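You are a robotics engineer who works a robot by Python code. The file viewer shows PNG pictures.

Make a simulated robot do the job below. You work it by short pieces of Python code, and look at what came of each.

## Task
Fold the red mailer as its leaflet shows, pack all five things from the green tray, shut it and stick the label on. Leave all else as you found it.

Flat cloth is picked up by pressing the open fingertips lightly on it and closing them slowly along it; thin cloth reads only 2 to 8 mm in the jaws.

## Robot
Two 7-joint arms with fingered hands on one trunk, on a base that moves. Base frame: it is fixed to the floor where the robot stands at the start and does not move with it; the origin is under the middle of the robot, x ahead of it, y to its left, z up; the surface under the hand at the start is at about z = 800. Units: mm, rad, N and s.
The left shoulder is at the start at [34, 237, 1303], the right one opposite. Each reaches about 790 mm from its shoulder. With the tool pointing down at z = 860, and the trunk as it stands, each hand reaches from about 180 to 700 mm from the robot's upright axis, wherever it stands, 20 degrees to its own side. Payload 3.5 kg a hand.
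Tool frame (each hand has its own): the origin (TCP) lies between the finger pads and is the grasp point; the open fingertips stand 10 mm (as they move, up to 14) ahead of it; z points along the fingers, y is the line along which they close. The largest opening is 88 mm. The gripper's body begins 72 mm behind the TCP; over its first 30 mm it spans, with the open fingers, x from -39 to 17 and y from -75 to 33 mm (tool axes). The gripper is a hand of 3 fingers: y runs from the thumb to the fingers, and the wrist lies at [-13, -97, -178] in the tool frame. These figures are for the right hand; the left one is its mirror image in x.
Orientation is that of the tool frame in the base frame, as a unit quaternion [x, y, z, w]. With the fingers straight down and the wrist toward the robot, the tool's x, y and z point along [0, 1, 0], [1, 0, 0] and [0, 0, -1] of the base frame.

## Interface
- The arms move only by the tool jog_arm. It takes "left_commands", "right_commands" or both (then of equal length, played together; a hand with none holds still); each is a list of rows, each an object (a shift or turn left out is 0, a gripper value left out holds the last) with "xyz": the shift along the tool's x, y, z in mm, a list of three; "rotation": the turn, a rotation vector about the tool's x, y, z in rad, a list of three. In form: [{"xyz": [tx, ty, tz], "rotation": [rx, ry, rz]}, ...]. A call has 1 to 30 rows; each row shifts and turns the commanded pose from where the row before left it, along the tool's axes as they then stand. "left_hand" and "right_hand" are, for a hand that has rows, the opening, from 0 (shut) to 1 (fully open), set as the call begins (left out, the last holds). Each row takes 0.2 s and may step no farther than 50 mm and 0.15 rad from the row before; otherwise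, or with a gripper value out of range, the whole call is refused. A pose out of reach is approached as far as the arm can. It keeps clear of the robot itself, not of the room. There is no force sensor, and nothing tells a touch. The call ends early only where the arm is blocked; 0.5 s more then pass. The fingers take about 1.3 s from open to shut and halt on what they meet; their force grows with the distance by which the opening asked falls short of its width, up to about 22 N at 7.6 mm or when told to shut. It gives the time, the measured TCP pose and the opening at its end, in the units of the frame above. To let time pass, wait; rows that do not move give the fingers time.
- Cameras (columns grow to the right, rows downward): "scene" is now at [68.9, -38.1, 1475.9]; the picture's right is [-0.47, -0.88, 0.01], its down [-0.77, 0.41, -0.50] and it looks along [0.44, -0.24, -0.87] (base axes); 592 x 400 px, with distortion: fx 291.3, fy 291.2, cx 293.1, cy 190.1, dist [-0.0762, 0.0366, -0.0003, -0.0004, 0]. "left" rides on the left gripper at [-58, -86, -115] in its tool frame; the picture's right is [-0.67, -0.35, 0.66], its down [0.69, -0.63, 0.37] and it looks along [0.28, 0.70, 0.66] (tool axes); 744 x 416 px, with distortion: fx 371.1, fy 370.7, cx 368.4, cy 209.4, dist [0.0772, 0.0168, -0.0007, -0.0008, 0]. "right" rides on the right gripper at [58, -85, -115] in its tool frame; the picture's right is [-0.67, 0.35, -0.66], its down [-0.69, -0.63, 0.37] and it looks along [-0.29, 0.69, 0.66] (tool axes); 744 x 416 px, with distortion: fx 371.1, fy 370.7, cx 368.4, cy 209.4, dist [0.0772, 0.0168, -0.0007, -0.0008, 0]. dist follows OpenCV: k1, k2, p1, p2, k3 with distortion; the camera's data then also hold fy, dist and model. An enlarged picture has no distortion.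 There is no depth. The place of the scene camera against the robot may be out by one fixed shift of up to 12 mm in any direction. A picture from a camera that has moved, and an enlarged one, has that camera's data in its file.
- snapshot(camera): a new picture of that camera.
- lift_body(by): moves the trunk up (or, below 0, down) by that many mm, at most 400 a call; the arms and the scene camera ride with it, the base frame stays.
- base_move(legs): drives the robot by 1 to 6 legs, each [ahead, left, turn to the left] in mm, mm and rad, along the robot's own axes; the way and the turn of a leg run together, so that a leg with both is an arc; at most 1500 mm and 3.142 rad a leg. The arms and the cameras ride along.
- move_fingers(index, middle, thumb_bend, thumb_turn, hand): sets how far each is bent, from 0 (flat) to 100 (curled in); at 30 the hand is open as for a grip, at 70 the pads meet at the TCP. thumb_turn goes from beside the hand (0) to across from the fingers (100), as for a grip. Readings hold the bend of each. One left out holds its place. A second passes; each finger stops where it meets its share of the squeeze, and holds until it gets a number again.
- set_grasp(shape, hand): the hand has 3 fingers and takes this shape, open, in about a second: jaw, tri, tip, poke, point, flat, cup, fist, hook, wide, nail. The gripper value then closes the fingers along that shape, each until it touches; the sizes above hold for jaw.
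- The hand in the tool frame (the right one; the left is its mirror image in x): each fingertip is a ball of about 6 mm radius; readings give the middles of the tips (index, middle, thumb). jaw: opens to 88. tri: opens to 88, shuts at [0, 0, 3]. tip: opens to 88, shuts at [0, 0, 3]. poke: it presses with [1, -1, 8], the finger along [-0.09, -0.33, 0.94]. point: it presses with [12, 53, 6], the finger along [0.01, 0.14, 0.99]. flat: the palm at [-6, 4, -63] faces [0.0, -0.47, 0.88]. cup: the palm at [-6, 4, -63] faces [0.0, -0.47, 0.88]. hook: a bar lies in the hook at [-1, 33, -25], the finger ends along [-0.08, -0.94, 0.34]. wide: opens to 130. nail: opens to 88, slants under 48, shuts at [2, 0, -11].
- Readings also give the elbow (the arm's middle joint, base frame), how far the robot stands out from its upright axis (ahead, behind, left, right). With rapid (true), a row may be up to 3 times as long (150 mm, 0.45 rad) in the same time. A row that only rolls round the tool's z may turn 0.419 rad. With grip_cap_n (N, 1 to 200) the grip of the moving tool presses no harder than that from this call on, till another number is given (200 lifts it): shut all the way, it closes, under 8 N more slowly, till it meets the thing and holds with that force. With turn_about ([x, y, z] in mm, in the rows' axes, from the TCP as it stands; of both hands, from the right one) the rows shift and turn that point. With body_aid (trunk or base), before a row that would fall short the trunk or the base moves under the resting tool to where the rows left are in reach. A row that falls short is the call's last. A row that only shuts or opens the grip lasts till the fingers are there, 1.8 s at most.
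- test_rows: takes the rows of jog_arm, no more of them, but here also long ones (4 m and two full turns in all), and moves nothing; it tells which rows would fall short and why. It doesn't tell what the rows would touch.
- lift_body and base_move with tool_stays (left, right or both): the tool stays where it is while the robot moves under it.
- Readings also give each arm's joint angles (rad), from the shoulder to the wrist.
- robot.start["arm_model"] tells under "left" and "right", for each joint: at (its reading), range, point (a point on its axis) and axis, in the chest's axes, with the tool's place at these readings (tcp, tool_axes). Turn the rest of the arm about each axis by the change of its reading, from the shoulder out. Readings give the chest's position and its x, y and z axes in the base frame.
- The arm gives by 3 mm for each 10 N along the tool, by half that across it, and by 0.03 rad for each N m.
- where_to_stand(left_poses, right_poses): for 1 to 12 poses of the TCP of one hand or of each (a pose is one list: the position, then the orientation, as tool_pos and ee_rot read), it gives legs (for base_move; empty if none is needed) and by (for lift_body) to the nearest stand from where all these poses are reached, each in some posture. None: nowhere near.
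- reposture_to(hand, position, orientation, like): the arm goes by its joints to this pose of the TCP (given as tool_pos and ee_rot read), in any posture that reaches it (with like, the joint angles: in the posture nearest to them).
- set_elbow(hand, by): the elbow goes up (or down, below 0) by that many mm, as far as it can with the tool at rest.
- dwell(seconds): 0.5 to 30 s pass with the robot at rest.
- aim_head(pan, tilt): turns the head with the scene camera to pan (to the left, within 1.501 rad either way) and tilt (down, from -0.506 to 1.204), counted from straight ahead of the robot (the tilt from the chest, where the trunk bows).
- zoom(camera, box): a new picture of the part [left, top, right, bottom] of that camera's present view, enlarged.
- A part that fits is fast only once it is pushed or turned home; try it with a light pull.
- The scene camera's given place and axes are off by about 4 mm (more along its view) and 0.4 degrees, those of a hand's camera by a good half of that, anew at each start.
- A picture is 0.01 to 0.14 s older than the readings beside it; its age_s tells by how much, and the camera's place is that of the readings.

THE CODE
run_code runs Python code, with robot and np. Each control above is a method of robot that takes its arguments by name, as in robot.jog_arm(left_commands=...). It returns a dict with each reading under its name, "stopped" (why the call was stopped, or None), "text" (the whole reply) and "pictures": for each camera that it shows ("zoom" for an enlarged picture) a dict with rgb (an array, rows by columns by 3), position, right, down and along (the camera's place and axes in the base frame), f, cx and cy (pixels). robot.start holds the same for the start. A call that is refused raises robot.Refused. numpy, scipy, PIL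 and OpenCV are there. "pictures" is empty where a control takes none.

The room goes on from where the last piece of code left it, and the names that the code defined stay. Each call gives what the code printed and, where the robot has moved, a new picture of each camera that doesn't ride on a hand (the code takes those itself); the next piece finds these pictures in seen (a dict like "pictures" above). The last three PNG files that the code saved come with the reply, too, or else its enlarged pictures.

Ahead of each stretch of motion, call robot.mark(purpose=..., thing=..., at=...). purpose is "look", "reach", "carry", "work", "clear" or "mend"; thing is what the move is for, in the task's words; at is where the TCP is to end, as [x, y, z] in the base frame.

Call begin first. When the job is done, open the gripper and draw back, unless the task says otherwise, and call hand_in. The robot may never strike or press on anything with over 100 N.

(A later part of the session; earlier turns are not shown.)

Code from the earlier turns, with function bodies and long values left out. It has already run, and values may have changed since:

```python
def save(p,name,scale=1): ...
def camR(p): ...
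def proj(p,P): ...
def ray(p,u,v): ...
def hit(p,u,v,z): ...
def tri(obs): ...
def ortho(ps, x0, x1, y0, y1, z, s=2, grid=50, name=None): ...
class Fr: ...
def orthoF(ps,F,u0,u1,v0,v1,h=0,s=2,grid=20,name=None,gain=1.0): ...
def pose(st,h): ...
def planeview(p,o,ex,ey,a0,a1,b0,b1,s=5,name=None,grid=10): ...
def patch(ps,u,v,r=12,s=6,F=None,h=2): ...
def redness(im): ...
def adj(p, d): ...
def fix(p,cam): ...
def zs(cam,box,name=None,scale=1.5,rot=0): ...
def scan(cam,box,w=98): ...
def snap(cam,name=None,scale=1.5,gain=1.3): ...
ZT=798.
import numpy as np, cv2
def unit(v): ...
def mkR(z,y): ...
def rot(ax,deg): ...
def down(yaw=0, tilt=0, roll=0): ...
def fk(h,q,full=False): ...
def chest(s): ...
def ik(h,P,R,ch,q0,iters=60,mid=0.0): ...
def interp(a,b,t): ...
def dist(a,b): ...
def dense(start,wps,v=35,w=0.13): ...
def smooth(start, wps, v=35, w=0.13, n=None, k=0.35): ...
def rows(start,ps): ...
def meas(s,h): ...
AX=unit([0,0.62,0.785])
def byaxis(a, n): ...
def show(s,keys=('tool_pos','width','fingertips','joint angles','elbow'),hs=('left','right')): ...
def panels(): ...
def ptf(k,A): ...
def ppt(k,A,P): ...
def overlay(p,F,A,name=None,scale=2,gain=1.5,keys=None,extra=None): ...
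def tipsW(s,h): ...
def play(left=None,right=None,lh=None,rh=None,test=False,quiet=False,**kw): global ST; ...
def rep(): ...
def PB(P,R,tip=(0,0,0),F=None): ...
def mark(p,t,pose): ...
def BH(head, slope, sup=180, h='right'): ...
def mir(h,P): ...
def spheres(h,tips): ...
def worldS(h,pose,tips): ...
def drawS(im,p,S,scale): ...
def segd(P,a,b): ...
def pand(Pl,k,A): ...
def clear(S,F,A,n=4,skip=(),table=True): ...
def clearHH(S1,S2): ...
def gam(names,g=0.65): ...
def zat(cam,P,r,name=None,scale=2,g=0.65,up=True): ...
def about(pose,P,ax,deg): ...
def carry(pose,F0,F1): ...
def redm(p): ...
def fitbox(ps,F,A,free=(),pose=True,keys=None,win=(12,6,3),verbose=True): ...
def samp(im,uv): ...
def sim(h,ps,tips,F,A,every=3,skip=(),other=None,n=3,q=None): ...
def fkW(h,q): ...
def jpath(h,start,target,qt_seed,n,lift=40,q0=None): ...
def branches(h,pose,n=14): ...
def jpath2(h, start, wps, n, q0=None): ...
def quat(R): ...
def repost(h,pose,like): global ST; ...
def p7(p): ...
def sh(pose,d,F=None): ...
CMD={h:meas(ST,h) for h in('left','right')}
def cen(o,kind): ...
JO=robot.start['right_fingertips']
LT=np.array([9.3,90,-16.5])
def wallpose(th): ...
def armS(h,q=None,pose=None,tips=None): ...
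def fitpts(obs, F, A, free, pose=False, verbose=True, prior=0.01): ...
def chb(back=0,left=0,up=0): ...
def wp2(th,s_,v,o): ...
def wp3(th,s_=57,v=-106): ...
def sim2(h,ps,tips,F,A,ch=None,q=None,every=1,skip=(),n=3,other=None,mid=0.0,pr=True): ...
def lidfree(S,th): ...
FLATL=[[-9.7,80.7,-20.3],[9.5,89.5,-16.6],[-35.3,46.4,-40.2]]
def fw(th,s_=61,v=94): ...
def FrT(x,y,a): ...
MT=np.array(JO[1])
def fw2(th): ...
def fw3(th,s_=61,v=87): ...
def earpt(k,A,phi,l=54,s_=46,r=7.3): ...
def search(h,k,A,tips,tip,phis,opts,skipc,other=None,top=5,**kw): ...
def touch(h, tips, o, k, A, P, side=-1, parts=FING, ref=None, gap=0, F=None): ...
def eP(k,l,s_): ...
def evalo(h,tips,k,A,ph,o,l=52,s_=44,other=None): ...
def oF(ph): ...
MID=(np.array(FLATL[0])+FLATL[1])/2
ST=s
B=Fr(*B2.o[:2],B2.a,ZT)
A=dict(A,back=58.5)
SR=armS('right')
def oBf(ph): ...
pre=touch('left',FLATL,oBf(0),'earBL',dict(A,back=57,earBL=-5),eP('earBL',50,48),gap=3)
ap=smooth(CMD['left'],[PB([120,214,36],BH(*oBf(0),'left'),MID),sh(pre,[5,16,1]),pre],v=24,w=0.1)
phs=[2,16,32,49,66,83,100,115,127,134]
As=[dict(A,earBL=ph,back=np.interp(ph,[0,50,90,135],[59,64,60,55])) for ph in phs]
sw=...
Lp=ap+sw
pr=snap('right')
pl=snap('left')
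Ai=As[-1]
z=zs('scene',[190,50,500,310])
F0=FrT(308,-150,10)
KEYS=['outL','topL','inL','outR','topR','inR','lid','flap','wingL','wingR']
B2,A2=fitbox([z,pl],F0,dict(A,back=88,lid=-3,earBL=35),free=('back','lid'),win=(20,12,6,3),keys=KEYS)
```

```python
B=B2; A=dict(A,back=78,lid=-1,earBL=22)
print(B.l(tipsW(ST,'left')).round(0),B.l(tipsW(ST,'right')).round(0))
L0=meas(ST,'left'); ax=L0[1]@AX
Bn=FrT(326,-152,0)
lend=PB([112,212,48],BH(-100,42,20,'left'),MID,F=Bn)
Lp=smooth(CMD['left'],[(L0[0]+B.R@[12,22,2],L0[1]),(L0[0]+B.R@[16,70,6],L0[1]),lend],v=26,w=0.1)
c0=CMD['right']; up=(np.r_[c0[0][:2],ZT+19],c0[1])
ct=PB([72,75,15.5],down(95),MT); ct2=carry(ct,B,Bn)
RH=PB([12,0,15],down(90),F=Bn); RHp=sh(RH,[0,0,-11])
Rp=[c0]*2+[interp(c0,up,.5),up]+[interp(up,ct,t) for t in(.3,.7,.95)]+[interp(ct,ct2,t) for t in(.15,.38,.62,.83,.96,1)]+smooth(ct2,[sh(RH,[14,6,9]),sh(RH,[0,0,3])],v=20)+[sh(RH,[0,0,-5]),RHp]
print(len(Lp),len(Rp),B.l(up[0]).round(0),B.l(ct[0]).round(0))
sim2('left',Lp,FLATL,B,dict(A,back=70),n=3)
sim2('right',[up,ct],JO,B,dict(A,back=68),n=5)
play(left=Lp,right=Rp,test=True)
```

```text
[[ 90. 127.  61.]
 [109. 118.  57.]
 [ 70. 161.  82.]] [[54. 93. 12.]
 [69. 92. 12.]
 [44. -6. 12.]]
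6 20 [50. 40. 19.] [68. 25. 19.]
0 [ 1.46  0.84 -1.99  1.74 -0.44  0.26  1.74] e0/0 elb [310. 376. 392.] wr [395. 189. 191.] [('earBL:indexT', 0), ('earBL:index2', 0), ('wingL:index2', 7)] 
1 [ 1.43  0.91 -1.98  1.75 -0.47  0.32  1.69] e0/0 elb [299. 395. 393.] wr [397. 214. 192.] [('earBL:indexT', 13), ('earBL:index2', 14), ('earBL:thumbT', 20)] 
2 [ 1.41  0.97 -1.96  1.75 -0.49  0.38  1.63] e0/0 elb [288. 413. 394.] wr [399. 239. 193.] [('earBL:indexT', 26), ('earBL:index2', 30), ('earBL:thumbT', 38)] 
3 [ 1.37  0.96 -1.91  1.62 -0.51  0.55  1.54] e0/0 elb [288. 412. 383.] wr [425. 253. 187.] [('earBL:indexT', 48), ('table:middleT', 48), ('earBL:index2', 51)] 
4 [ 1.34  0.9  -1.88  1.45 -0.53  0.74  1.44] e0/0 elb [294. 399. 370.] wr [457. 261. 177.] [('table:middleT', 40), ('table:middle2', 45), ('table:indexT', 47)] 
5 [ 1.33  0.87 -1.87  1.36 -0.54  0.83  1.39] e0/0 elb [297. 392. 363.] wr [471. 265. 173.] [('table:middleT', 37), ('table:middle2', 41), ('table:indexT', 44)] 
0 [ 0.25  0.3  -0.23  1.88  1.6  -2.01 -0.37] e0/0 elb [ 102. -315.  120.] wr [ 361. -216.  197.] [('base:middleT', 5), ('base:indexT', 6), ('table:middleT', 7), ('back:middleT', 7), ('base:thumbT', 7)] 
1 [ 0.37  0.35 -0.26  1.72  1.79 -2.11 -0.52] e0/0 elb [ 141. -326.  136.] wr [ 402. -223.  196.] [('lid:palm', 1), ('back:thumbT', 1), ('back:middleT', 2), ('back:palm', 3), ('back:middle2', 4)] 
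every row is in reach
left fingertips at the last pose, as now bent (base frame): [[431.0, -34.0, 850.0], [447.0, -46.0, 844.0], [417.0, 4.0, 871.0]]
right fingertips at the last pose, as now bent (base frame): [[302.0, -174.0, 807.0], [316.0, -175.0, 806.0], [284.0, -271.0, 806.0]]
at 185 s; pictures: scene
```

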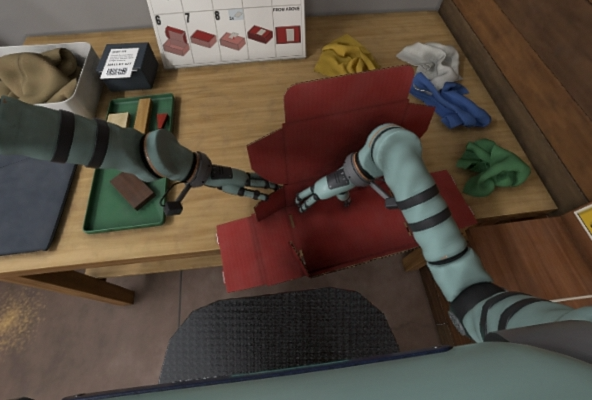

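```python
ct=PB([72.5,75,18.5],rot([0,1,0],-13)@down(96),MT); ct2=carry(ct,B,Bn)
Rp=[c0]*2+[interp(c0,up,.5),up]+[interp(up,ct,t) for t in(.25,.55,.8,.97)]+[interp(ct,ct2,t) for t in(.15,.38,.62,.83,.96,1)]+smooth(ct2,[sh(RH,[14,6,9]),sh(RH,[0,0,3])],v=20,w=.11)+[sh(RH,[0,0,-5]),RHp]
sim2('right',[ct],JO,B,dict(A,back=68),n=7); print(B.l(ct[0]+np.array(JO)@ct[1].T).round(1))
mark('mend','red mailer (square it again)',Rp[-1])
s=play(left=Lp,right=Rp)
z=zs('scene',[190,50,500,310]); pr=snap('right'); pl=snap('left')
B2,A2=fitbox([z,pl],Bn,dict(A,back=65,lid=-3),free=('back','lid'),win=(20,12,6,3),keys=KEYS)
overlay(z,B2,A2,'z.png',1.5); overlay(pr,B2,A2,'r.png',1.5); overlay(pl,B2,A2,'l.png',1.5)
```

```text
0 [ 0.25  0.3  -0.2   1.87  1.61 -1.99 -0.74] e0/0 elb [ 103. -318.  121.] wr [ 364. -228.  199.] [('back:thumbT', 1), ('back:middleT', 2), ('base:indexT', 6), ('back:middle2', 6), ('back:thumb2', 7), ('table:indexT', 8), ('base:middleT', 8)] 
[[ 59.1  72.6  16.1]
 [ 72.5  75.   18.5]
 [ 74.5 -25.4  21.2]]
left B [162.8 285.3  19.1] err [-1.9 -0.5  0.1] rot [-0.1  0.1 -0.4] w 80.6 bend [1.0, 0.0, 32.0, 0.0]
    tips [[154.3, 209.4, 53.2], [170.7, 198.1, 45.1], [138.2, 245.3, 72.3]] tool [[-10.4, 80.1, -21.6], [8.4, 89.3, -16.9], [-33.9, 48.0, -39.8]] 
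    q [1.337, 0.869, -1.881, 1.363, -0.531, 0.834, 1.372] elb [297. 390. 367.]
right B [37.5 10.7 12.9] err [1.7 2.2 8.9] rot [ 1.5 -1.  -0.3] w 85.4 bend [31.0, 30.0, 30.0, 97.0]
    tips [[40.1, 60.6, 12.3], [54.7, 59.4, 11.7], [29.8, -39.4, 10.1]] tool [[5.0, 49.7, 1.9], [-9.6, 50.7, 2.7], [0.0, -50.7, 1.4]] 
    q [0.175, 0.33, -0.168, 1.908, 1.649, -2.0, -0.449] elb [  80. -330.  120.]
fit n 223 med 0.4 TB [ 320.7 -154.9] ang 1.5 {'back': np.float64(57.8), 'lid': np.float64(-0.8)}
at 189 s; pictures: scene, z.png, r.png, l.png
```

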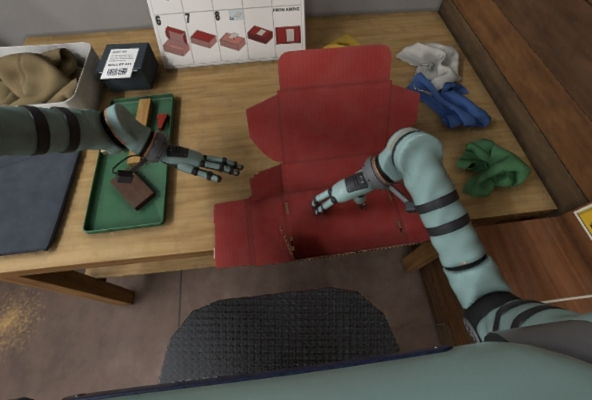

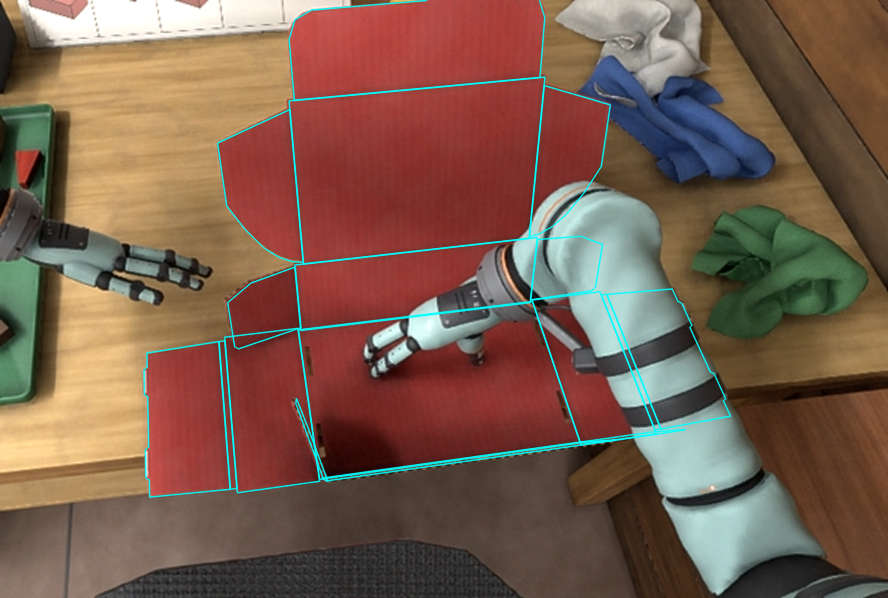

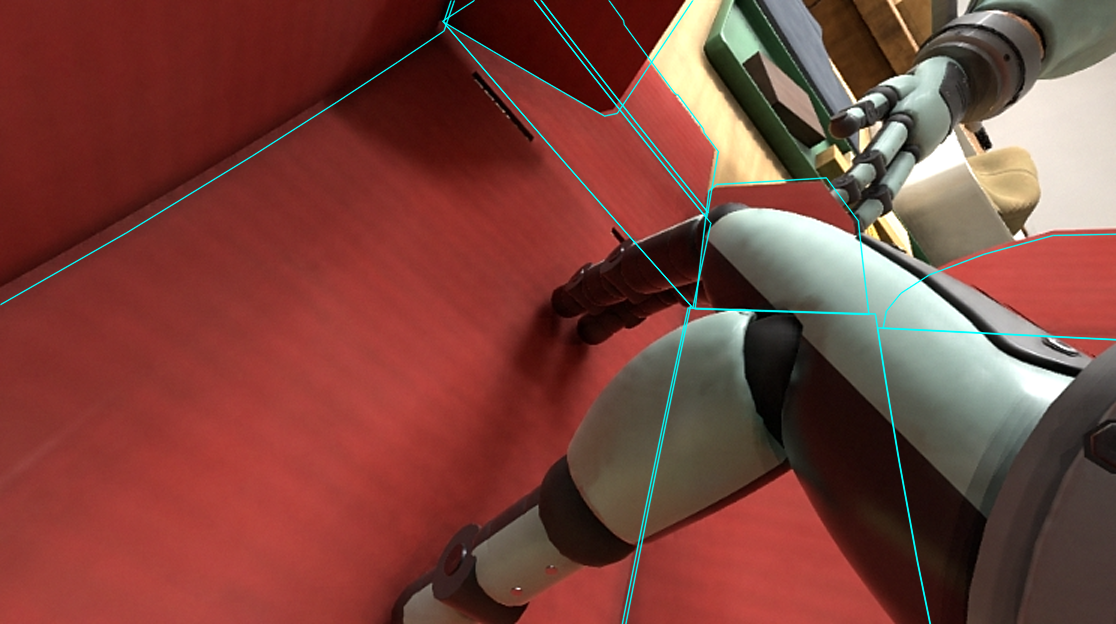

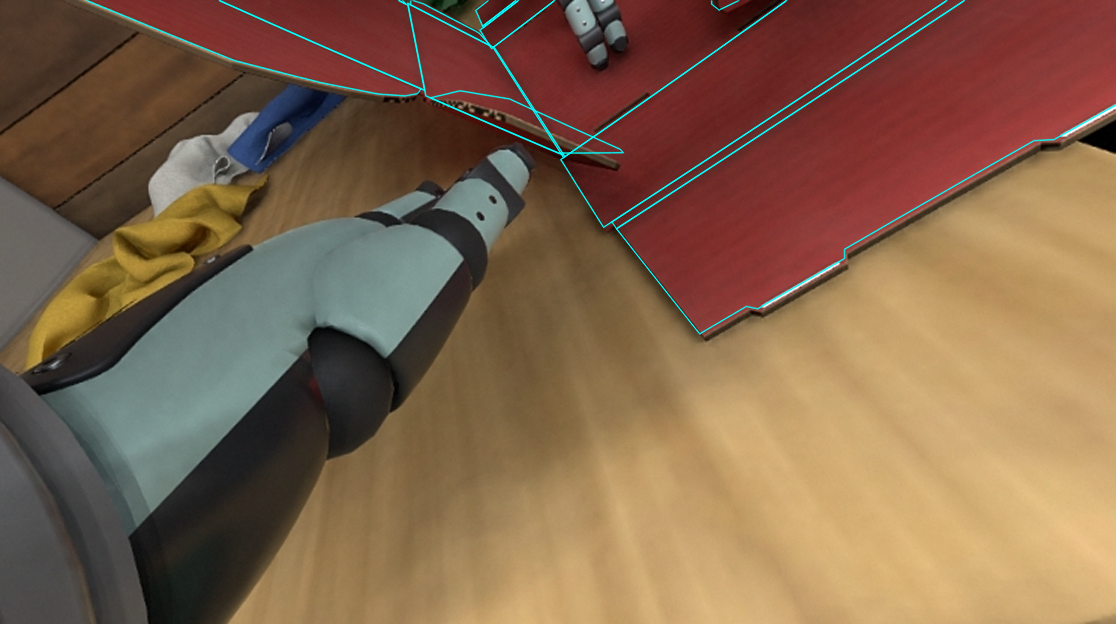

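```python
B=B2; A=dict(A,back=58,lid=-1,earBL=18)
SR=armS('right')
seq=[(18,58),(25,70),(36,80),(52,87),(70,88),(90,87),(110,85),(128,82)]
def loc(k,A,P):
    R,t=ptf(k,A); q=(np.atleast_2d(P)-t)@R; return np.c_[np.abs(q[:,1])-120.6,np.abs(q[:,0])-76.7,q[:,2]]
for of in ([[-116,-110,-92],[38,38,40],[60,60,60]],[[-112,-105,-92],[45,45,45],[40,45,50]]):
    print(of)
    for ph,bk in seq:
        o=[np.interp(ph,[18,52,128],y) for y in of]; Ai=dict(A,back=bk)
        r=evalo('left',FLATL,'earBL',Ai,ph,o,l=48,s_=42,other=SR); T=B.l(r[0][0]+np.array(FLATL)@r[0][1].T)
        print('  ',ph,bk,r[1:3],r[4],loc('earBL',dict(Ai,earBL=ph),T).round(0).tolist())
```

```text
[[-116, -110, -92], [38, 38, 40], [60, 60, 60]]
   18 58 (('earBL:thumbT', 16), ('earBL:indexT', 0)) ('indexT', 'middle2', 120) [[53.0, 45.0, -8.0], [43.0, 39.0, -25.0], [90.0, 67.0, 12.0]]
   25 70 (('earBL:thumbT', 18), ('earBL:indexT', 0)) ('indexT', 'middle2', 113) [[53.0, 47.0, -8.0], [43.0, 37.0, -23.0], [90.0, 75.0, 3.0]]
   36 80 (('earBL:thumbT', 22), ('earBL:indexT', 0)) ('middleT', 'middle2', 104) [[54.0, 49.0, -8.0], [42.0, 35.0, -20.0], [89.0, 80.0, -8.0]]
   52 87 (('earBL:thumbT', 27), ('earBL:indexT', 0)) ('middleT', 'middle2', 91) [[54.0, 50.0, -9.0], [42.0, 34.0, -15.0], [86.0, 83.0, -19.0]]
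   70 88 (('earBL:thumbT', 31), ('earBL:indexT', 0)) ('middleT', 'middle2', 77) [[55.0, 50.0, -9.0], [41.0, 34.0, -12.0], [83.0, 84.0, -26.0]]
   90 87 (('earFL:thumbT', 27), ('earBL:middleT', 0)) ('middleT', 'middle2', 60) [[55.0, 50.0, -9.0], [41.0, 34.0, -9.0], [78.0, 83.0, -33.0]]
   110 85 (('earFL:thumb2', 22), ('earBL:middleT', 0)) ('middleT', 'middle2', 46) [[55.0, 50.0, -13.0], [41.0, 34.0, -9.0], [73.0, 82.0, -42.0]]
   128 82 (('earFL:thumb2', 23), ('earBL:middleT', 0)) ('indexT', 'middle2', 33) [[55.0, 49.0, -17.0], [41.0, 35.0, -9.0], [66.0, 80.0, -50.0]]
[[-112, -105, -92], [45, 45, 45], [40, 45, 50]]
   18 58 (('earBL:index1', 15), ('earBL:index2', 0)) ('indexT', 'middle2', 120) [[54.0, 43.0, -8.0], [42.0, 41.0, -25.0], [94.0, 58.0, 12.0]]
   25 70 (('earBL:thumbT', 17), ('earBL:indexT', 0)) ('indexT', 'middle2', 114) [[55.0, 45.0, -8.0], [41.0, 39.0, -23.0], [95.0, 67.0, 5.0]]
   36 80 (('earBL:thumbT', 20), ('earBL:indexT', 0)) ('middleT', 'middle2', 105) [[55.0, 47.0, -8.0], [41.0, 37.0, -21.0], [94.0, 74.0, -5.0]]
   52 87 (('earBL:thumbT', 25), ('earBL:indexT', 0)) ('middleT', 'middle2', 92) [[56.0, 48.0, -8.0], [40.0, 36.0, -17.0], [91.0, 79.0, -15.0]]
   70 88 (('earBL:thumbT', 28), ('earBL:indexT', 0)) ('middleT', 'middle2', 77) [[56.0, 48.0, -8.0], [40.0, 36.0, -13.0], [88.0, 80.0, -24.0]]
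   90 87 (('earFL:thumbT', 22), ('earBL:middleT', 0)) ('middleT', 'middle2', 61) [[57.0, 48.0, -10.0], [39.0, 36.0, -9.0], [83.0, 80.0, -33.0]]
   110 85 (('earFL:thumb2', 19), ('earBL:middleT', 0)) ('middleT', 'middle2', 47) [[56.0, 48.0, -14.0], [40.0, 36.0, -9.0], [76.0, 79.0, -44.0]]
   128 82 (('earFL:thumb2', 21), ('earBL:middleT', 0)) ('indexT', 'middle2', 34) [[56.0, 48.0, -18.0], [40.0, 36.0, -9.0], [68.0, 77.0, -53.0]]
at 189 s; pictures: none, as the robot has not moved
```

```python
of=[[-116,-110,-92],[38,38,40],[60,60,60]]
def eb(ph,bk,gap=0,l=45,s_=41):
    o=[np.interp(ph,[18,52,128],y) for y in of]; return touch('left',FLATL,o,'earBL',dict(A,back=bk,earBL=ph),eP('earBL',l,s_),gap=gap)
pre=eb(16,57,4)
Lp=smooth(CMD['left'],[sh(pre,[12,22,2]),pre],v=22,w=0.13)
n0=len(Lp); sq=[(19,62),(25,70),(33,78),(43,84),(54,87),(62,88)]
Lp+=[eb(*x) for x in sq]
sim2('left',Lp,FLATL,B,[A]*n0+[dict(A,earBL=a,back=b) for a,b in sq],every=1,other=SR,n=3)
play(left=Lp,test=True)
```

```text
0 [ 1.35  0.85 -1.9   1.34 -0.52  0.86  1.43] e0/0 elb [301. 386. 365.] wr [474. 261. 172.] [('earBL:indexT', 28), ('earBL:index2', 33), ('table:middleT', 35)] ('indexT', 'middle2', 165)
1 [ 1.36  0.81 -1.93  1.31 -0.5   0.91  1.5 ] e0/0 elb [305. 377. 365.] wr [478. 256. 170.] [('earBL:indexT', 26), ('earBL:index2', 29), ('table:middleT', 32)] ('indexT', 'middle2', 160)
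2 [ 1.37  0.78 -1.96  1.27 -0.49  0.97  1.57] e0/0 elb [309. 369. 364.] wr [483. 251. 167.] [('earBL:indexT', 24), ('earBL:index2', 27), ('table:middleT', 29)] ('indexT', 'middle2', 156)
3 [ 1.38  0.75 -1.98  1.24 -0.47  1.03  1.64] e0/0 elb [313. 360. 361.] wr [486. 247. 162.] [('earBL:indexT', 23), ('earBL:index2', 25), ('table:middleT', 25)] ('indexT', 'middle2', 152)
4 [ 1.38  0.72 -2.    1.21 -0.45  1.08  1.7 ] e0/0 elb [316. 352. 358.] wr [488. 242. 156.] [('table:middleT', 20), ('earBL:indexT', 21), ('earBL:index2', 22)] ('indexT', 'middle2', 145)
5 [ 1.39  0.7  -2.01  1.23 -0.43  1.06  1.76] e0/0 elb [318. 346. 356.] wr [483. 227. 153.] [('earBL:indexT', 11), ('earBL:index2', 12), ('earBL:thumbT', 15)] ('indexT', 'middle2', 129)
6 [ 1.39  0.69 -2.01  1.24 -0.42  1.03  1.78] e0/0 elb [319. 343. 356.] wr [479. 220. 152.] [('earBL:indexT', 6), ('earBL:index2', 7), ('earBL:thumbT', 10)] ('indexT', 'middle2', 120)
7 [ 1.4   0.72 -2.01  1.32 -0.41  0.98  1.81] e0/0 elb [318. 350. 363.] wr [469. 218. 157.] [('earBL:indexT', 0), ('earBL:index2', 1), ('earBL:thumbT', 14)] ('indexT', 'middle2', 115)
8 [ 1.41  0.75 -2.01  1.4  -0.4   0.91  1.84] e0/0 elb [315. 359. 370.] wr [455. 219. 162.] [('earBL:indexT', 0), ('earBL:index2', 3), ('earBL:middleT', 15)] ('indexT', 'middle2', 111)
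9 [ 1.42  0.79 -2.02  1.5  -0.37  0.81  1.88] e0/0 elb [312. 368. 374.] wr [437. 218. 164.] [('earBL:indexT', 0), ('earBL:index2', 5), ('earBL:middleT', 12)] ('indexT', 'middle2', 105)
10 [ 1.41  0.82 -2.02  1.59 -0.35  0.71  1.93] e0/0 elb [308. 375. 376.] wr [418. 215. 164.] [('earBL:indexT', 0), ('earBL:index2', 5), ('earBL:middleT', 9)] ('middleT', 'middle2', 97)
11 [ 1.41  0.83 -2.02  1.66 -0.32  0.61  1.97] e0/0 elb [306. 380. 377.] wr [400. 210. 164.] [('earBL:indexT', 0), ('earBL:middleT', 6), ('earBL:index2', 6)] ('middleT', 'middle2', 89)
12 [ 1.4   0.84 -2.02  1.71 -0.3   0.53  2.01] e0/0 elb [305. 382. 376.] wr [388. 206. 165.] [('earBL:indexT', 0), ('earBL:middleT', 5), ('earBL:index2', 7)] ('middleT', 'middle2', 83)
every row is in reach
left fingertips at the last pose, as now bent (base frame): [[343.0, -80.0, 851.0], [356.0, -85.0, 835.0], [331.0, -52.0, 884.0]]
at 189 s; pictures: scene
```

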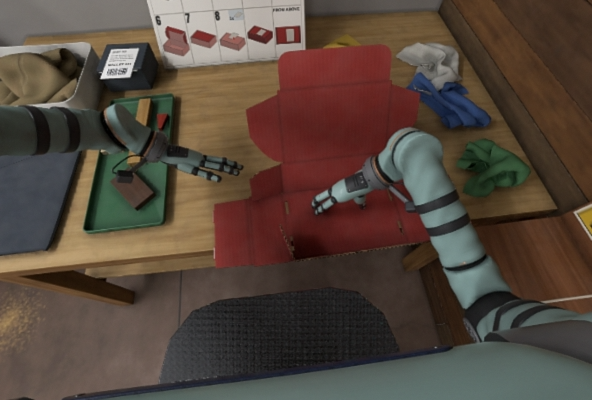

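```python
mark('work','back-left ear of the red mailer',Lp[-1])
s=play(left=Lp)
z=zs('scene',[190,50,500,310]); pr=snap('right'); pl=snap('left')
for b0 in (72,86): B2,A2=fitbox([z,pl],B,dict(A,back=b0,earBL=62),free=('back','lid'),win=(20,12,6,3),keys=KEYS)
overlay(z,B2,A2,'z.png',1.5); overlay(pr,B2,A2,'r.png',1.5); overlay(pl,B2,A2,'l.png',1.5)
```

```text
left B [ -5.3 222.1  37.2] err [-1.  -2.   1.1] rot [ 0.   0.2 -0.1] w 0.1 bend [1.0, 0.0, 32.0, 0.0]
    tips [[32.8, 151.6, 51.0], [48.8, 148.7, 36.8], [19.0, 176.2, 85.5]] tool [[-10.4, 78.8, -17.6], [8.4, 89.3, -16.9], [-33.9, 48.0, -39.8]] 
    q [1.405, 0.848, -2.023, 1.726, -0.3, 0.525, 2.014] elb [303. 381. 379.]
right B [18.8  4.6 13.2] err [1.4 2.2 9.2] rot [ 1.4 -0.7 -0.3] w 77.7 bend [31.0, 30.0, 38.0, 97.0]
    tips [[15.4, 54.4, 12.5], [30.0, 55.0, 11.9], [17.1, -43.3, 10.9]] tool [[5.0, 49.7, 1.9], [-9.6, 50.7, 2.7], [0.1, -47.9, 1.1]] 
    q [0.176, 0.332, -0.169, 1.909, 1.649, -2.004, -0.445] elb [  80. -329.  120.]
fit n 188 med 0.24 TB [ 321.5 -155.2] ang 1.71 {'back': np.float64(72.1), 'lid': np.float64(2.1)}
fit n 188 med 0.24 TB [ 321.5 -155.2] ang 1.71 {'back': np.float64(72.1), 'lid': np.float64(2.1)}
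at 193 s; pictures: scene, z.png, r.png, l.png
```

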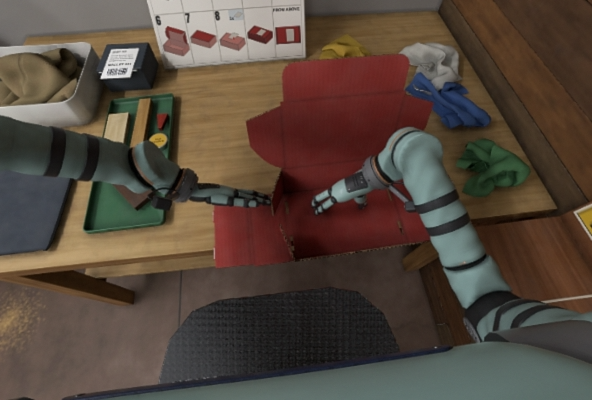

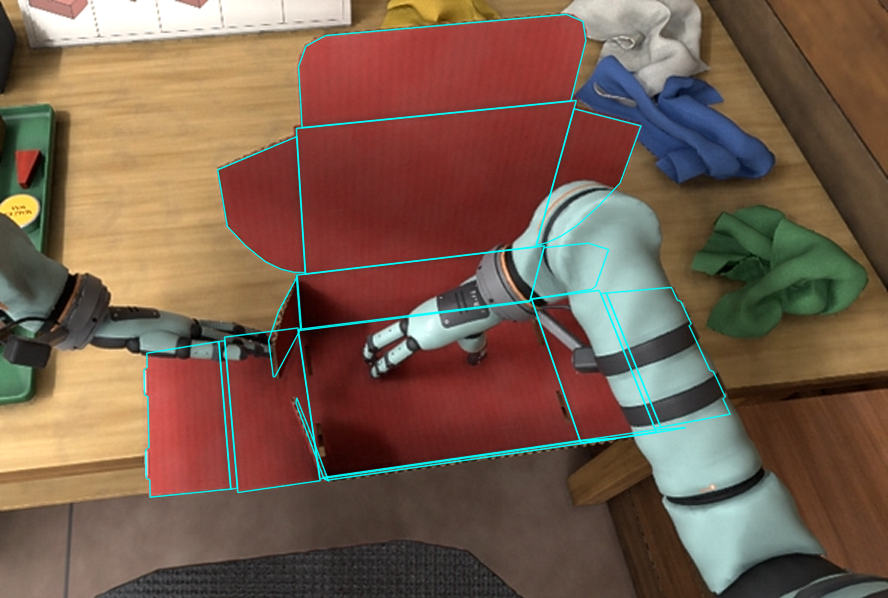

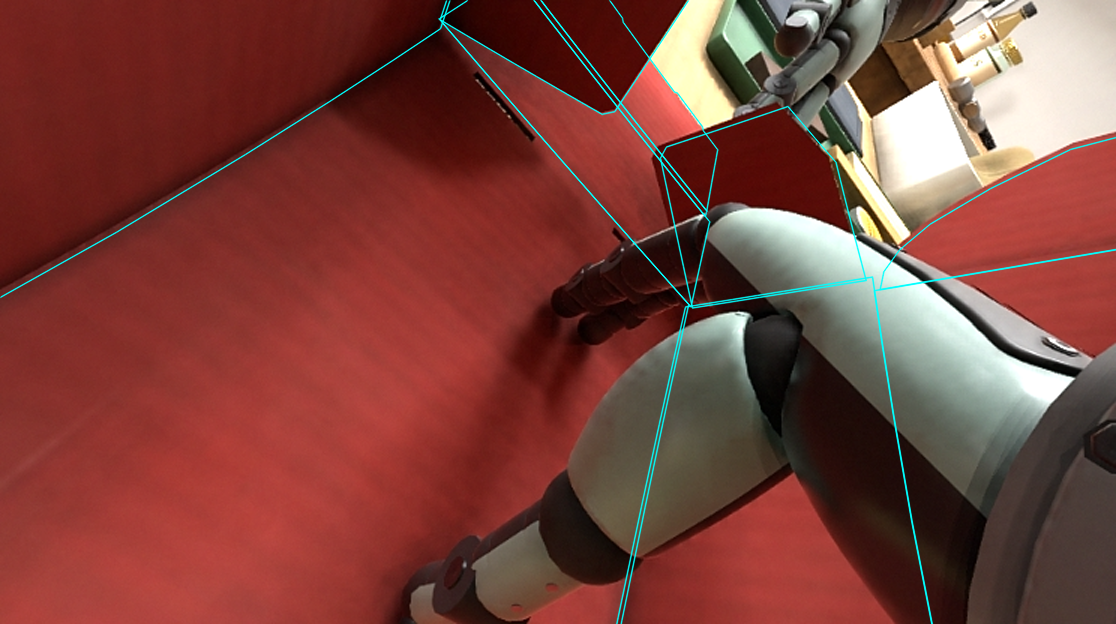

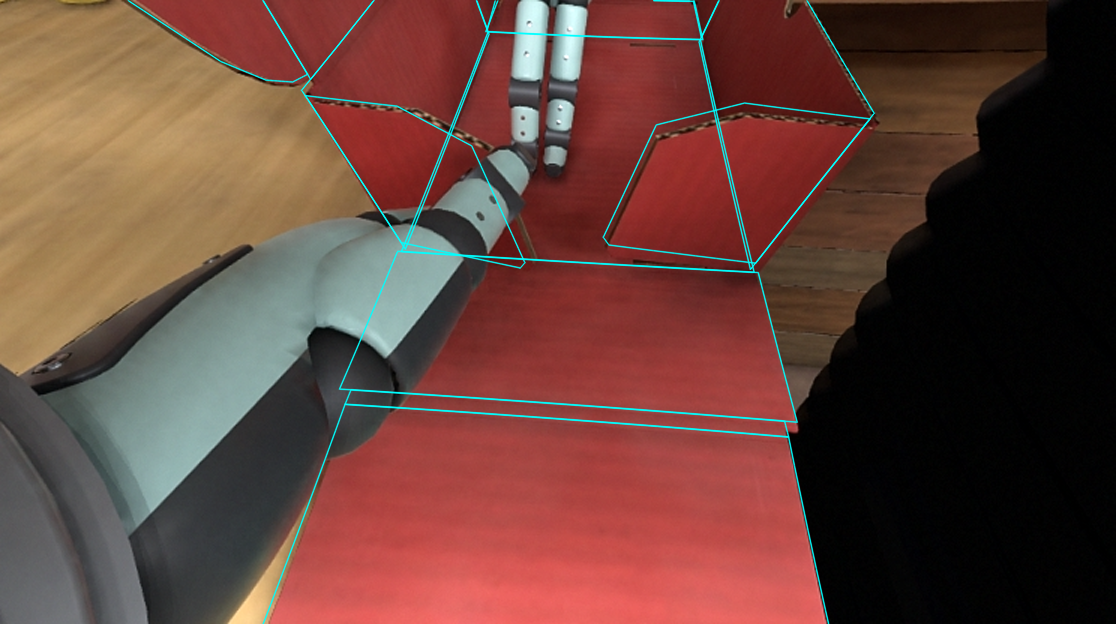

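```python
B=Fr(*B2.o[:2],B2.a,ZT)
sq=[(74,73,52,32),(88,72,50,34),(103,70,48,35),(117,68,47,36),(128,67,46,36),(134,66,46,36)]
Lp=[eb(a,b,0,l,s_) for a,b,l,s_ in sq]
sim2('left',Lp,FLATL,B,[dict(A,earBL=x[0],back=x[1]) for x in sq],every=1,other=armS('right'),n=3)
mark('work','back-left ear of the red mailer',Lp[-1])
s=play(left=Lp)
z=zs('scene',[190,50,500,310]); pr=snap('right'); pl=snap('left')
for b0 in (55,66): B2,A2=fitbox([z,pl],B,dict(A,back=b0,earBL=130),free=('back','lid'),win=(20,12,6,3),keys=KEYS)
overlay(z,B2,A2,'z.png',1.5); overlay(pr,B2,A2,'r.png',1.5); overlay(pl,B2,A2,'l.png',1.5)
```

```text
0 [ 1.4   0.85 -2.02  1.77 -0.26  0.42  2.07] e0/0 elb [304. 383. 378.] wr [374. 199. 168.] [('earBL:indexT', 0), ('earBL:middleT', 3), ('earBL:index2', 6)] ('middleT', 'middle2', 76)
1 [ 1.41  0.83 -2.02  1.82 -0.21  0.3   2.14] e0/0 elb [307. 378. 378.] wr [361. 185. 172.] [('earBL:indexT', 0), ('earBL:middleT', 0), ('earBL:index2', 7)] ('middleT', 'middle2', 64)
2 [ 1.42  0.81 -2.01  1.86 -0.16  0.19  2.2 ] e0/0 elb [309. 374. 378.] wr [351. 174. 176.] [('earBL:middleT', 0), ('earBL:indexT', 4), ('earBL:middle2', 9)] ('indexT', 'middle2', 53)
3 [ 1.42  0.79 -2.    1.89 -0.12  0.09  2.26] e0/0 elb [312. 368. 377.] wr [343. 162. 179.] [('earBL:middleT', 0), ('earBL:indexT', 7), ('earBL:middle2', 10)] ('indexT', 'middle2', 44)
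4 [ 1.42  0.77 -2.    1.9  -0.08  0.01  2.3 ] e0/0 elb [314. 362. 375.] wr [337. 153. 179.] [('earBL:middleT', 0), ('earBL:middle2', 9), ('earBL:indexT', 10)] ('indexT', 'middle2', 37)
5 [ 1.43  0.76 -2.    1.89 -0.08  0.02  2.3 ] e0/0 elb [316. 359. 375.] wr [339. 149. 179.] [('earBL:middleT', 0), ('earBL:middle2', 9), ('earBL:indexT', 12)] ('indexT', 'middle2', 34)
left B [-15.6 156.3  47. ] err [-1.5  0.   0.8] rot [-0.1  0.3 -0.3] w 0.1 bend [0.0, 0.0, 32.0, 0.0]
    tips [[43.4, 97.5, 61.5], [56.3, 99.8, 43.4], [20.1, 117.1, 94.2]] tool [[-10.5, 81.2, -21.1], [9.5, 89.6, -15.9], [-33.9, 48.0, -39.8]] 
    q [1.428, 0.771, -1.997, 1.904, -0.061, 0.019, 2.281] elb [312. 358. 375.]
right B [18.2  5.3 13.3] err [1.6 2.6 9.3] rot [ 1.4 -0.7 -0.4] w 77.3 bend [31.0, 30.0, 38.0, 97.0]
    tips [[15.1, 55.2, 12.6], [29.7, 55.6, 12.0], [16.3, -41.3, 10.8]] tool [[5.0, 49.7, 1.9], [-9.6, 50.7, 2.7], [0.2, -46.7, 1.3]] 
    q [0.176, 0.33, -0.171, 1.909, 1.648, -2.002, -0.443] elb [  80. -329.  120.]
fit n 165 med 0.6 TB [ 319.3 -154.7] ang 1.2 {'back': np.float64(52.4), 'lid': np.float64(3.2)}
fit n 165 med 0.6 TB [ 319.3 -154.7] ang 1.2 {'back': np.float64(52.4), 'lid': np.float64(3.2)}
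at 195 s; pictures: scene, z.png, r.png, l.png
```

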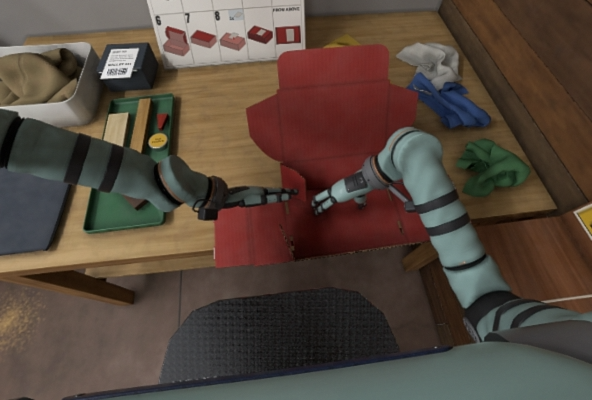

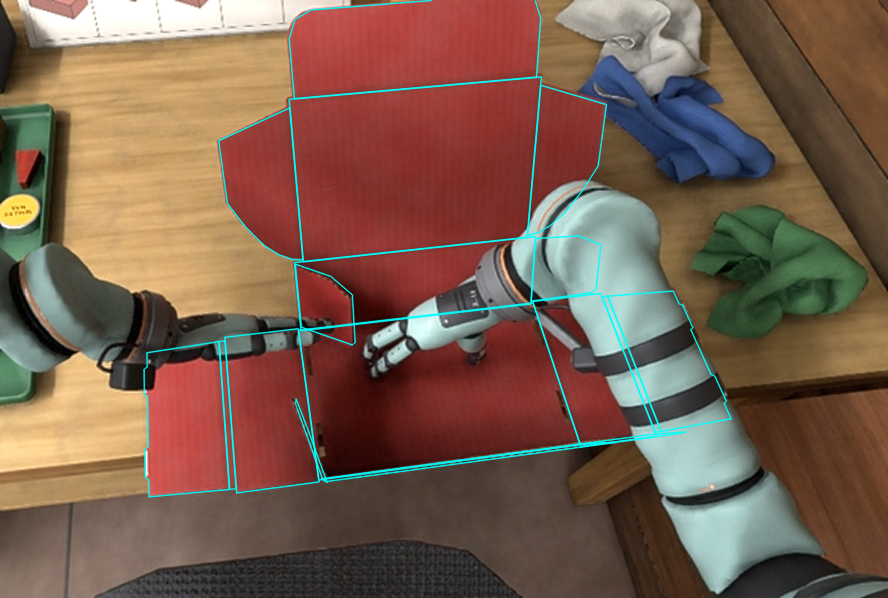

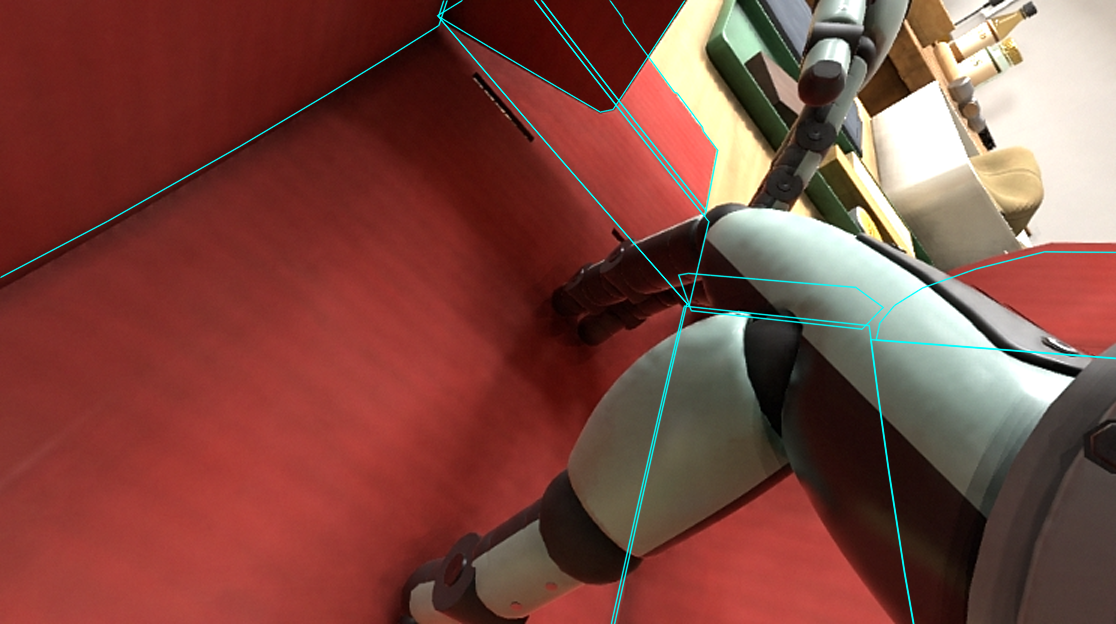

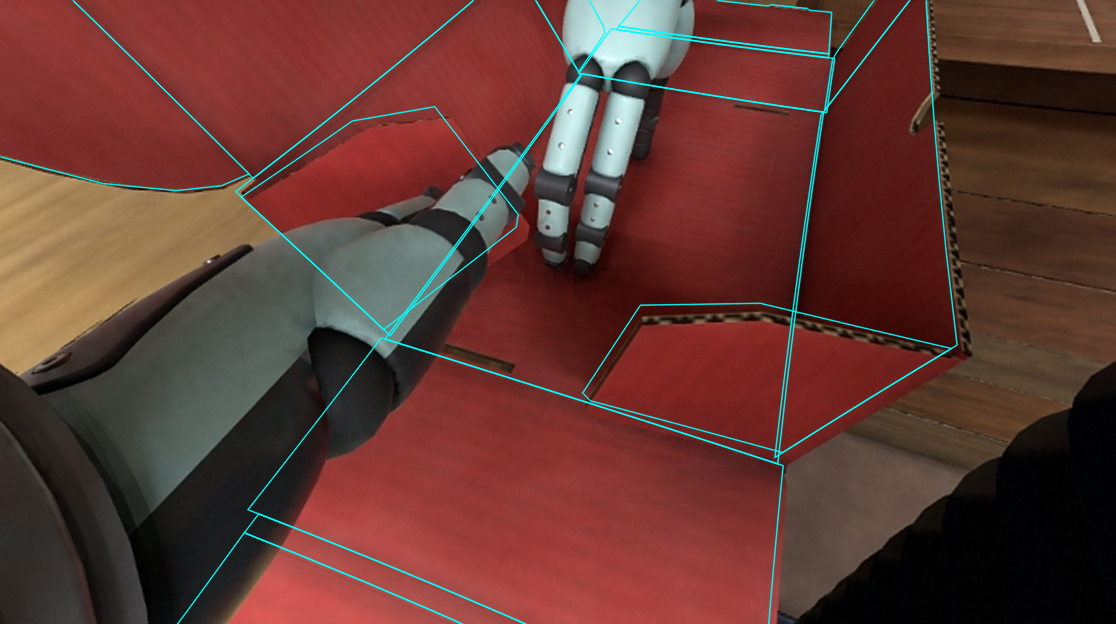

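```python
B=FrT(320.6,-155,1.5); A=dict(A,back=57,lid=-1,earBL=70,earFL=77,front=72,earFR=0,earBR=-3)
FLATR=[[-x,y,z] for x,y,z in FLATL]; RMt=np.array([-9.3,92,-14.7]); MIDR=MID*[-1,1,1]
L0=CMD['left']
RLh=BH(-84,56,6,'left'); LH=PB([10,-52,9.3],RLh,LT)
lw=[PB([36,128,62],BH(-92,42,54,'left'),MID),PB([12,160,92],BH(-90,46,38,'left'),MID),PB([5,110,118],BH(-87,52,20,'left'),MID),PB([8,0,75],BH(-85,56,8,'left'),MID),sh(LH,[0,4,16]),LH]
Lp=smooth(L0,lw,v=30,w=0.11)
c0=CMD['right']; up=(np.r_[c0[0][:2],ZT+24],c0[1])
Bs=FrT(321,-105,1.5)
def oFR(ph): return [np.interp(ph,[0,60,150],y) for y in([62,72,98],[44,46,50],[12,5,0])]
rw=[PB([5,-30,95],down(88)),PB([-55,-150,135],down(76,8)),PB([-120,-195,95],BH(*oFR(0)),MIDR,F=Bs)]
Rp=[c0]*3+[interp(c0,up,.5),up]+smooth(up,rw,v=32,w=0.11)
print(len(Lp),len(Rp))
ql,SLs=sim2('left',Lp,FLATL,B,A,every=2)
qr,SRs=sim2('right',Rp,JO,B,A,every=2,other=SLs)
pre=touch('right',FLATR,oFR(0),'earFR',dict(A,front=70),eP('earFR',46,42),gap=3,F=Bs)
sim2('right',[pre]+[touch('right',FLATR,oFR(ph),'earFR',dict(A,earFR=ph,front=82),eP('earFR',48,42),F=Bs) for ph in (30,60,90,120,135)],FLATR,Bs,[A]+[dict(A,earFR=ph,front=82) for ph in (30,60,90,120,135)],q=qr)
play(left=Lp,right=Rp,test=True)
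```

```text
14 18
0 [ 1.45  0.8  -2.03  1.94 -0.08  0.    2.26] e0/0 elb [313. 368. 385.] wr [334. 162. 186.] [('earBL:middle2', -6), ('earBL:middle1', 3), ('earBL:index2', 5)] 
2 [ 1.57  0.9  -2.14  2.09 -0.16 -0.05  2.18] e0/0 elb [305. 386. 425.] wr [316. 189. 216.] [('earBL:middleT', 1), ('earBL:middle2', 7), ('earBL:indexT', 22)] 
4 [ 1.74  0.87 -2.24  2.18 -0.17 -0.14  2.15] e0/0 elb [311. 366. 468.] wr [307. 181. 247.] [('earBL:middleT', 24), ('earBL:middle2', 27), ('earFL:indexT', 33)] 
6 [ 1.93  0.66 -2.29  2.17 -0.08 -0.24  2.18] e0/0 elb [327. 292. 506.] wr [307. 128. 271.] [('earBL:middle2', 50), ('earFL:indexT', 50), ('earFL:index2', 51)] 
8 [ 1.98  0.42 -2.27  2.02 -0.01 -0.26  2.21] e0/0 elb [333. 217. 503.] wr [312.  65. 260.] [('earFL:thumb2', 51), ('earFL:thumb1', 51), ('earBL:palm', 52)] 
10 [ 1.99  0.2  -2.26  1.84  0.05 -0.24  2.22] e0/0 elb [326. 154. 485.] wr [314.   8. 238.] [('base:middleT', 53), ('earFL:thumb1', 55), ('table:middleT', 55)] 
12 [ 1.91  0.02 -2.28  1.65  0.07 -0.24  2.23] e0/0 elb [317. 114. 445.] wr [308. -31. 196.] [('base:middleT', 12), ('table:middleT', 14), ('base:indexT', 17)] 
13 [ 1.88 -0.   -2.29  1.61  0.07 -0.24  2.22] e0/0 elb [317. 111. 432.] wr [308. -34. 184.] [('base:middleT', 0), ('table:middleT', 2), ('base:indexT', 5)] 
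0 [ 0.18  0.33 -0.17  1.87  1.63 -2.01 -0.46] e0/0 elb [  82. -328.  119.] wr [ 351. -249.  182.] [('base:thumbT', -7), ('table:indexT', -6), ('table:middleT', -6)] ('middle2', 'indexT', 52)
2 [ 0.18  0.33 -0.17  1.87  1.63 -2.01 -0.46] e0/0 elb [  82. -328.  119.] wr [ 351. -249.  182.] [('base:thumbT', -7), ('table:indexT', -6), ('table:middleT', -6)] ('middle2', 'middleT', 86)
4 [ 0.2   0.36 -0.18  1.92  1.69 -2.04 -0.38] e0/0 elb [  89. -337.  124.] wr [ 351. -249.  202.] [('base:middleT', 10), ('base:indexT', 11), ('table:middleT', 12)] ('middle2', 'middleT', 86)
6 [ 0.22  0.48 -0.16  2.04  1.85 -2.09 -0.24] e0/0 elb [  95. -370.  139.] wr [ 343. -268.  244.] [('base:middleT', 52), ('base:indexT', 53), ('table:middleT', 54)] ('middle2', 'middleT', 54)
8 [ 0.16  0.62 -0.03  2.15  2.01 -2.08 -0.18] e0/0 elb [  77. -409.  158.] wr [ 320. -314.  278.] [('front:thumbT', 85), ('earFR:thumbT', 86), ('front:thumb2', 86)] ('middleT', 'middleT', 38)
10 [ 0.01  0.69  0.17  2.19  2.15 -2.05 -0.24] e0/0 elb [  30. -434.  172.] wr [ 286. -375.  289.] [('earFR:thumbT', 66), ('earFR:thumb2', 72), ('front:thumbT', 73)] ('middleT', 'index2', 59)
12 [-0.18  0.7   0.38  2.2   2.25 -2.02 -0.31] e0/0 elb [ -26. -439.  181.] wr [ 241. -429.  286.] [('earFR:thumbT', 52), ('earFR:thumb2', 60), ('front:indexT', 61)] ('middleT', 'index2', 98)
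14 [-0.38  0.6   0.51  2.21  2.23 -2.01 -0.36] e0/0 elb [ -87. -416.  181.] wr [ 186. -458.  261.] [('front:indexT', 27), ('earFR:indexT', 27), ('earFR:middleT', 29)] ('middleT', 'thumbT', 127)
16 [-0.52  0.48  0.6   2.18  2.2  -2.01 -0.43] e0/0 elb [-135. -383.  184.] wr [ 131. -481.  234.] [('earFR:middleT', 21), ('earFR:middle2', 23), ('earFR:indexT', 32)] ('middleT', 'thumbT', 158)
17 [-0.55  0.46  0.62  2.17  2.2  -2.01 -0.44] e0/0 elb [-143. -376.  185.] wr [ 119. -486.  227.] [('earFR:middleT', 29), ('earFR:middle2', 30), ('earFR:indexT', 40)] ('middleT', 'thumbT', 167)
0 [-0.48  0.28  0.53  2.09  1.98 -2.02 -0.56] e0/0 elb [-127. -327.  151.] wr [ 129. -457.  166.] [('earFR:middleT', 4), ('earFR:middle2', 5), ('earFR:middle1', 21)] 
1 [-0.34  0.4   0.47  2.01  2.02 -2.06 -0.54] e0/0 elb [ -82. -365.  146.] wr [ 184. -466.  180.] [('earFR:middleT', 0), ('earFR:middle2', 6), ('earFR:indexT', 17)] 
2 [-0.22  0.46  0.4   1.97  2.02 -2.1  -0.55] e0/0 elb [ -45. -380.  143.] wr [ 229. -455.  187.] [('earFR:middleT', 0), ('earFR:middle2', 8), ('earFR:indexT', 11)] 
3 [-0.11  0.51  0.28  1.93  2.05 -2.15 -0.55] e0/0 elb [  -7. -393.  144.] wr [ 273. -432.  194.] [('earFR:middleT', 0), ('earFR:indexT', 5), ('earFR:middle2', 8)] 
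4 [-0.03  0.57  0.14  1.92  2.06 -2.15 -0.59] e0/0 elb [  18. -404.  149.] wr [ 301. -401.  198.] [('earFR:indexT', 0), ('earFR:middleT', 1), ('earFR:index2', 5)] 
5 [ 0.    0.6   0.08  1.92  2.07 -2.15 -0.62] e0/0 elb [  29. -409.  153.] wr [ 311. -387.  200.] [('earFR:indexT', 0), ('earFR:index2', 4), ('earFR:middleT', 5)] 
every row is in reach
left fingertips at the last pose, as now bent (base frame): [[256.0, -267.0, 815.0], [274.0, -276.0, 810.0], [233.0, -235.0, 838.0]]
right fingertips at the last pose, as now bent (base frame): [[101.0, -356.0, 870.0], [111.0, -365.0, 866.0], [32.0, -422.0, 857.0]]
at 197 s; pictures: scene
```

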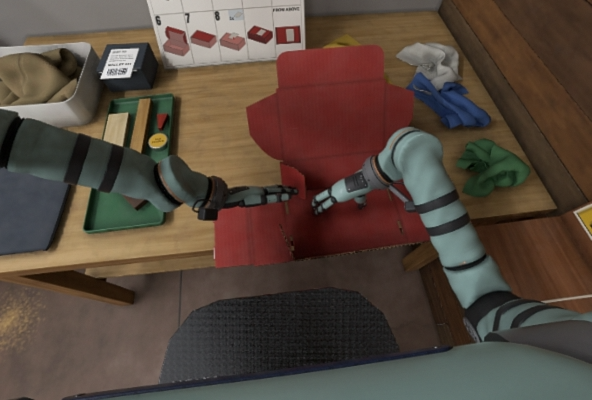

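```python
RLh=BH(-70,55,6,'left'); LH=PB([12,-55,9.3],RLh,LT); LHp=sh(LH,[0,0,-17])
lw=[PB([36,130,62],BH(-92,42,54,'left'),MID),PB([12,162,92],BH(-88,45,38,'left'),MID),PB([5,110,116],BH(-80,50,20,'left'),MID),PB([8,0,75],BH(-72,54,8,'left'),MID),sh(LH,[0,4,16]),LH]
Lp=smooth(L0,lw,v=28,w=0.11)
ql,SLs=sim2('left',Lp,FLATL,B,A,every=20)
print([clearHH(SLs[i],SRs[i])[2] for i in range(len(SLs))],[clear(S,B,A,1)[0][1] for S in SLs])
Lp+=[interp(LH,LHp,t) for t in(.45,.85,1)]; Ld=carry(LHp,B,Bs); Lp+=[interp(LHp,Ld,t) for t in(.1,.32,.58,.82,.96,1)]
mark('reach','base of the red mailer (hold it and draw it left)',Lp[-1])
s=play(left=Lp,right=Rp)
ST=robot.set_grasp(shape='flat',hand='right')
z=zs('scene',[170,50,480,310]); pr=snap('right'); pl=snap('left')
for F0 in (B,FrT(321,-130,1.5),Bs): B2,A2=fitbox([z],F0,A,free=('back',),win=(20,12,6,3),keys=KEYS)
overlay(z,B2,A2,'z.png',1.5); overlay(pr,B2,A2,'r.png',1.5); overlay(pl,B2,A2,'l.png',1.5)
```

```text
0 [ 1.45  0.8  -2.02  1.94 -0.08  0.01  2.26] e0/0 elb [313. 368. 384.] wr [334. 161. 186.] [('earBL:middle2', -6), ('earBL:middle1', 3), ('earBL:index2', 5)] 
13 [ 1.88 -0.05 -2.25  1.68  0.39 -0.52  2.29] e0/0 elb [310.  97. 427.] wr [268. -45. 181.] [('base:middleT', 0), ('table:middleT', 2), ('base:indexT', 5)] 
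[51, 71, 88, 96, 83, 65, 41, 30, 30, 38, 54, 73, 91, 105] [-6, -6, 1, 17, 26, 42, 53, 48, 46, 49, 50, 31, 11, 0]
left B [-32.4  67.1  -9.4] err [ 1.1 -6.   8.8] rot [-2.4 -1.7 -0.8] w 80.5 bend [2.0, 0.0, 32.0, 0.0]
    tips [[-8.3, -9.3, 9.0], [13.7, -12.6, 8.5], [-41.9, 10.0, 31.6]] tool [[-9.8, 79.5, -18.7], [8.9, 91.4, -19.3], [-33.9, 48.0, -39.8]] 
    q [1.571, 0.255, -2.082, 1.827, 0.431, -0.696, 1.864] elb [335. 203. 368.]
right B [-171.7 -206.5   66.7] err [-1.2  2.2  0.2] rot [ 1.2 -0.5 -0.2] w 84.2 bend [31.0, 30.0, 27.0, 97.0]
    tips [[-145.6, -164.3, 72.8], [-133.4, -171.9, 69.9], [-202.2, -245.2, 58.7]] tool [[5.0, 49.7, 1.9], [-9.6, 50.7, 2.7], [0.3, -49.9, 0.9]] 
    q [-0.557, 0.44, 0.628, 2.187, 2.208, -2.009, -0.443] elb [-147. -374.  184.]
fit n 74 med 1.21 TB [ 325.1 -146. ] ang 1.29 {'back': np.float64(73.6)}
fit n 194 med 0.57 TB [ 324.6 -114.6] ang 0.98 {'back': np.float64(51.2)}
fit n 194 med 0.57 TB [ 324.6 -114.6] ang 0.98 {'back': np.float64(51.2)}
at 204 s; pictures: scene, z.png, r.png, l.png
```

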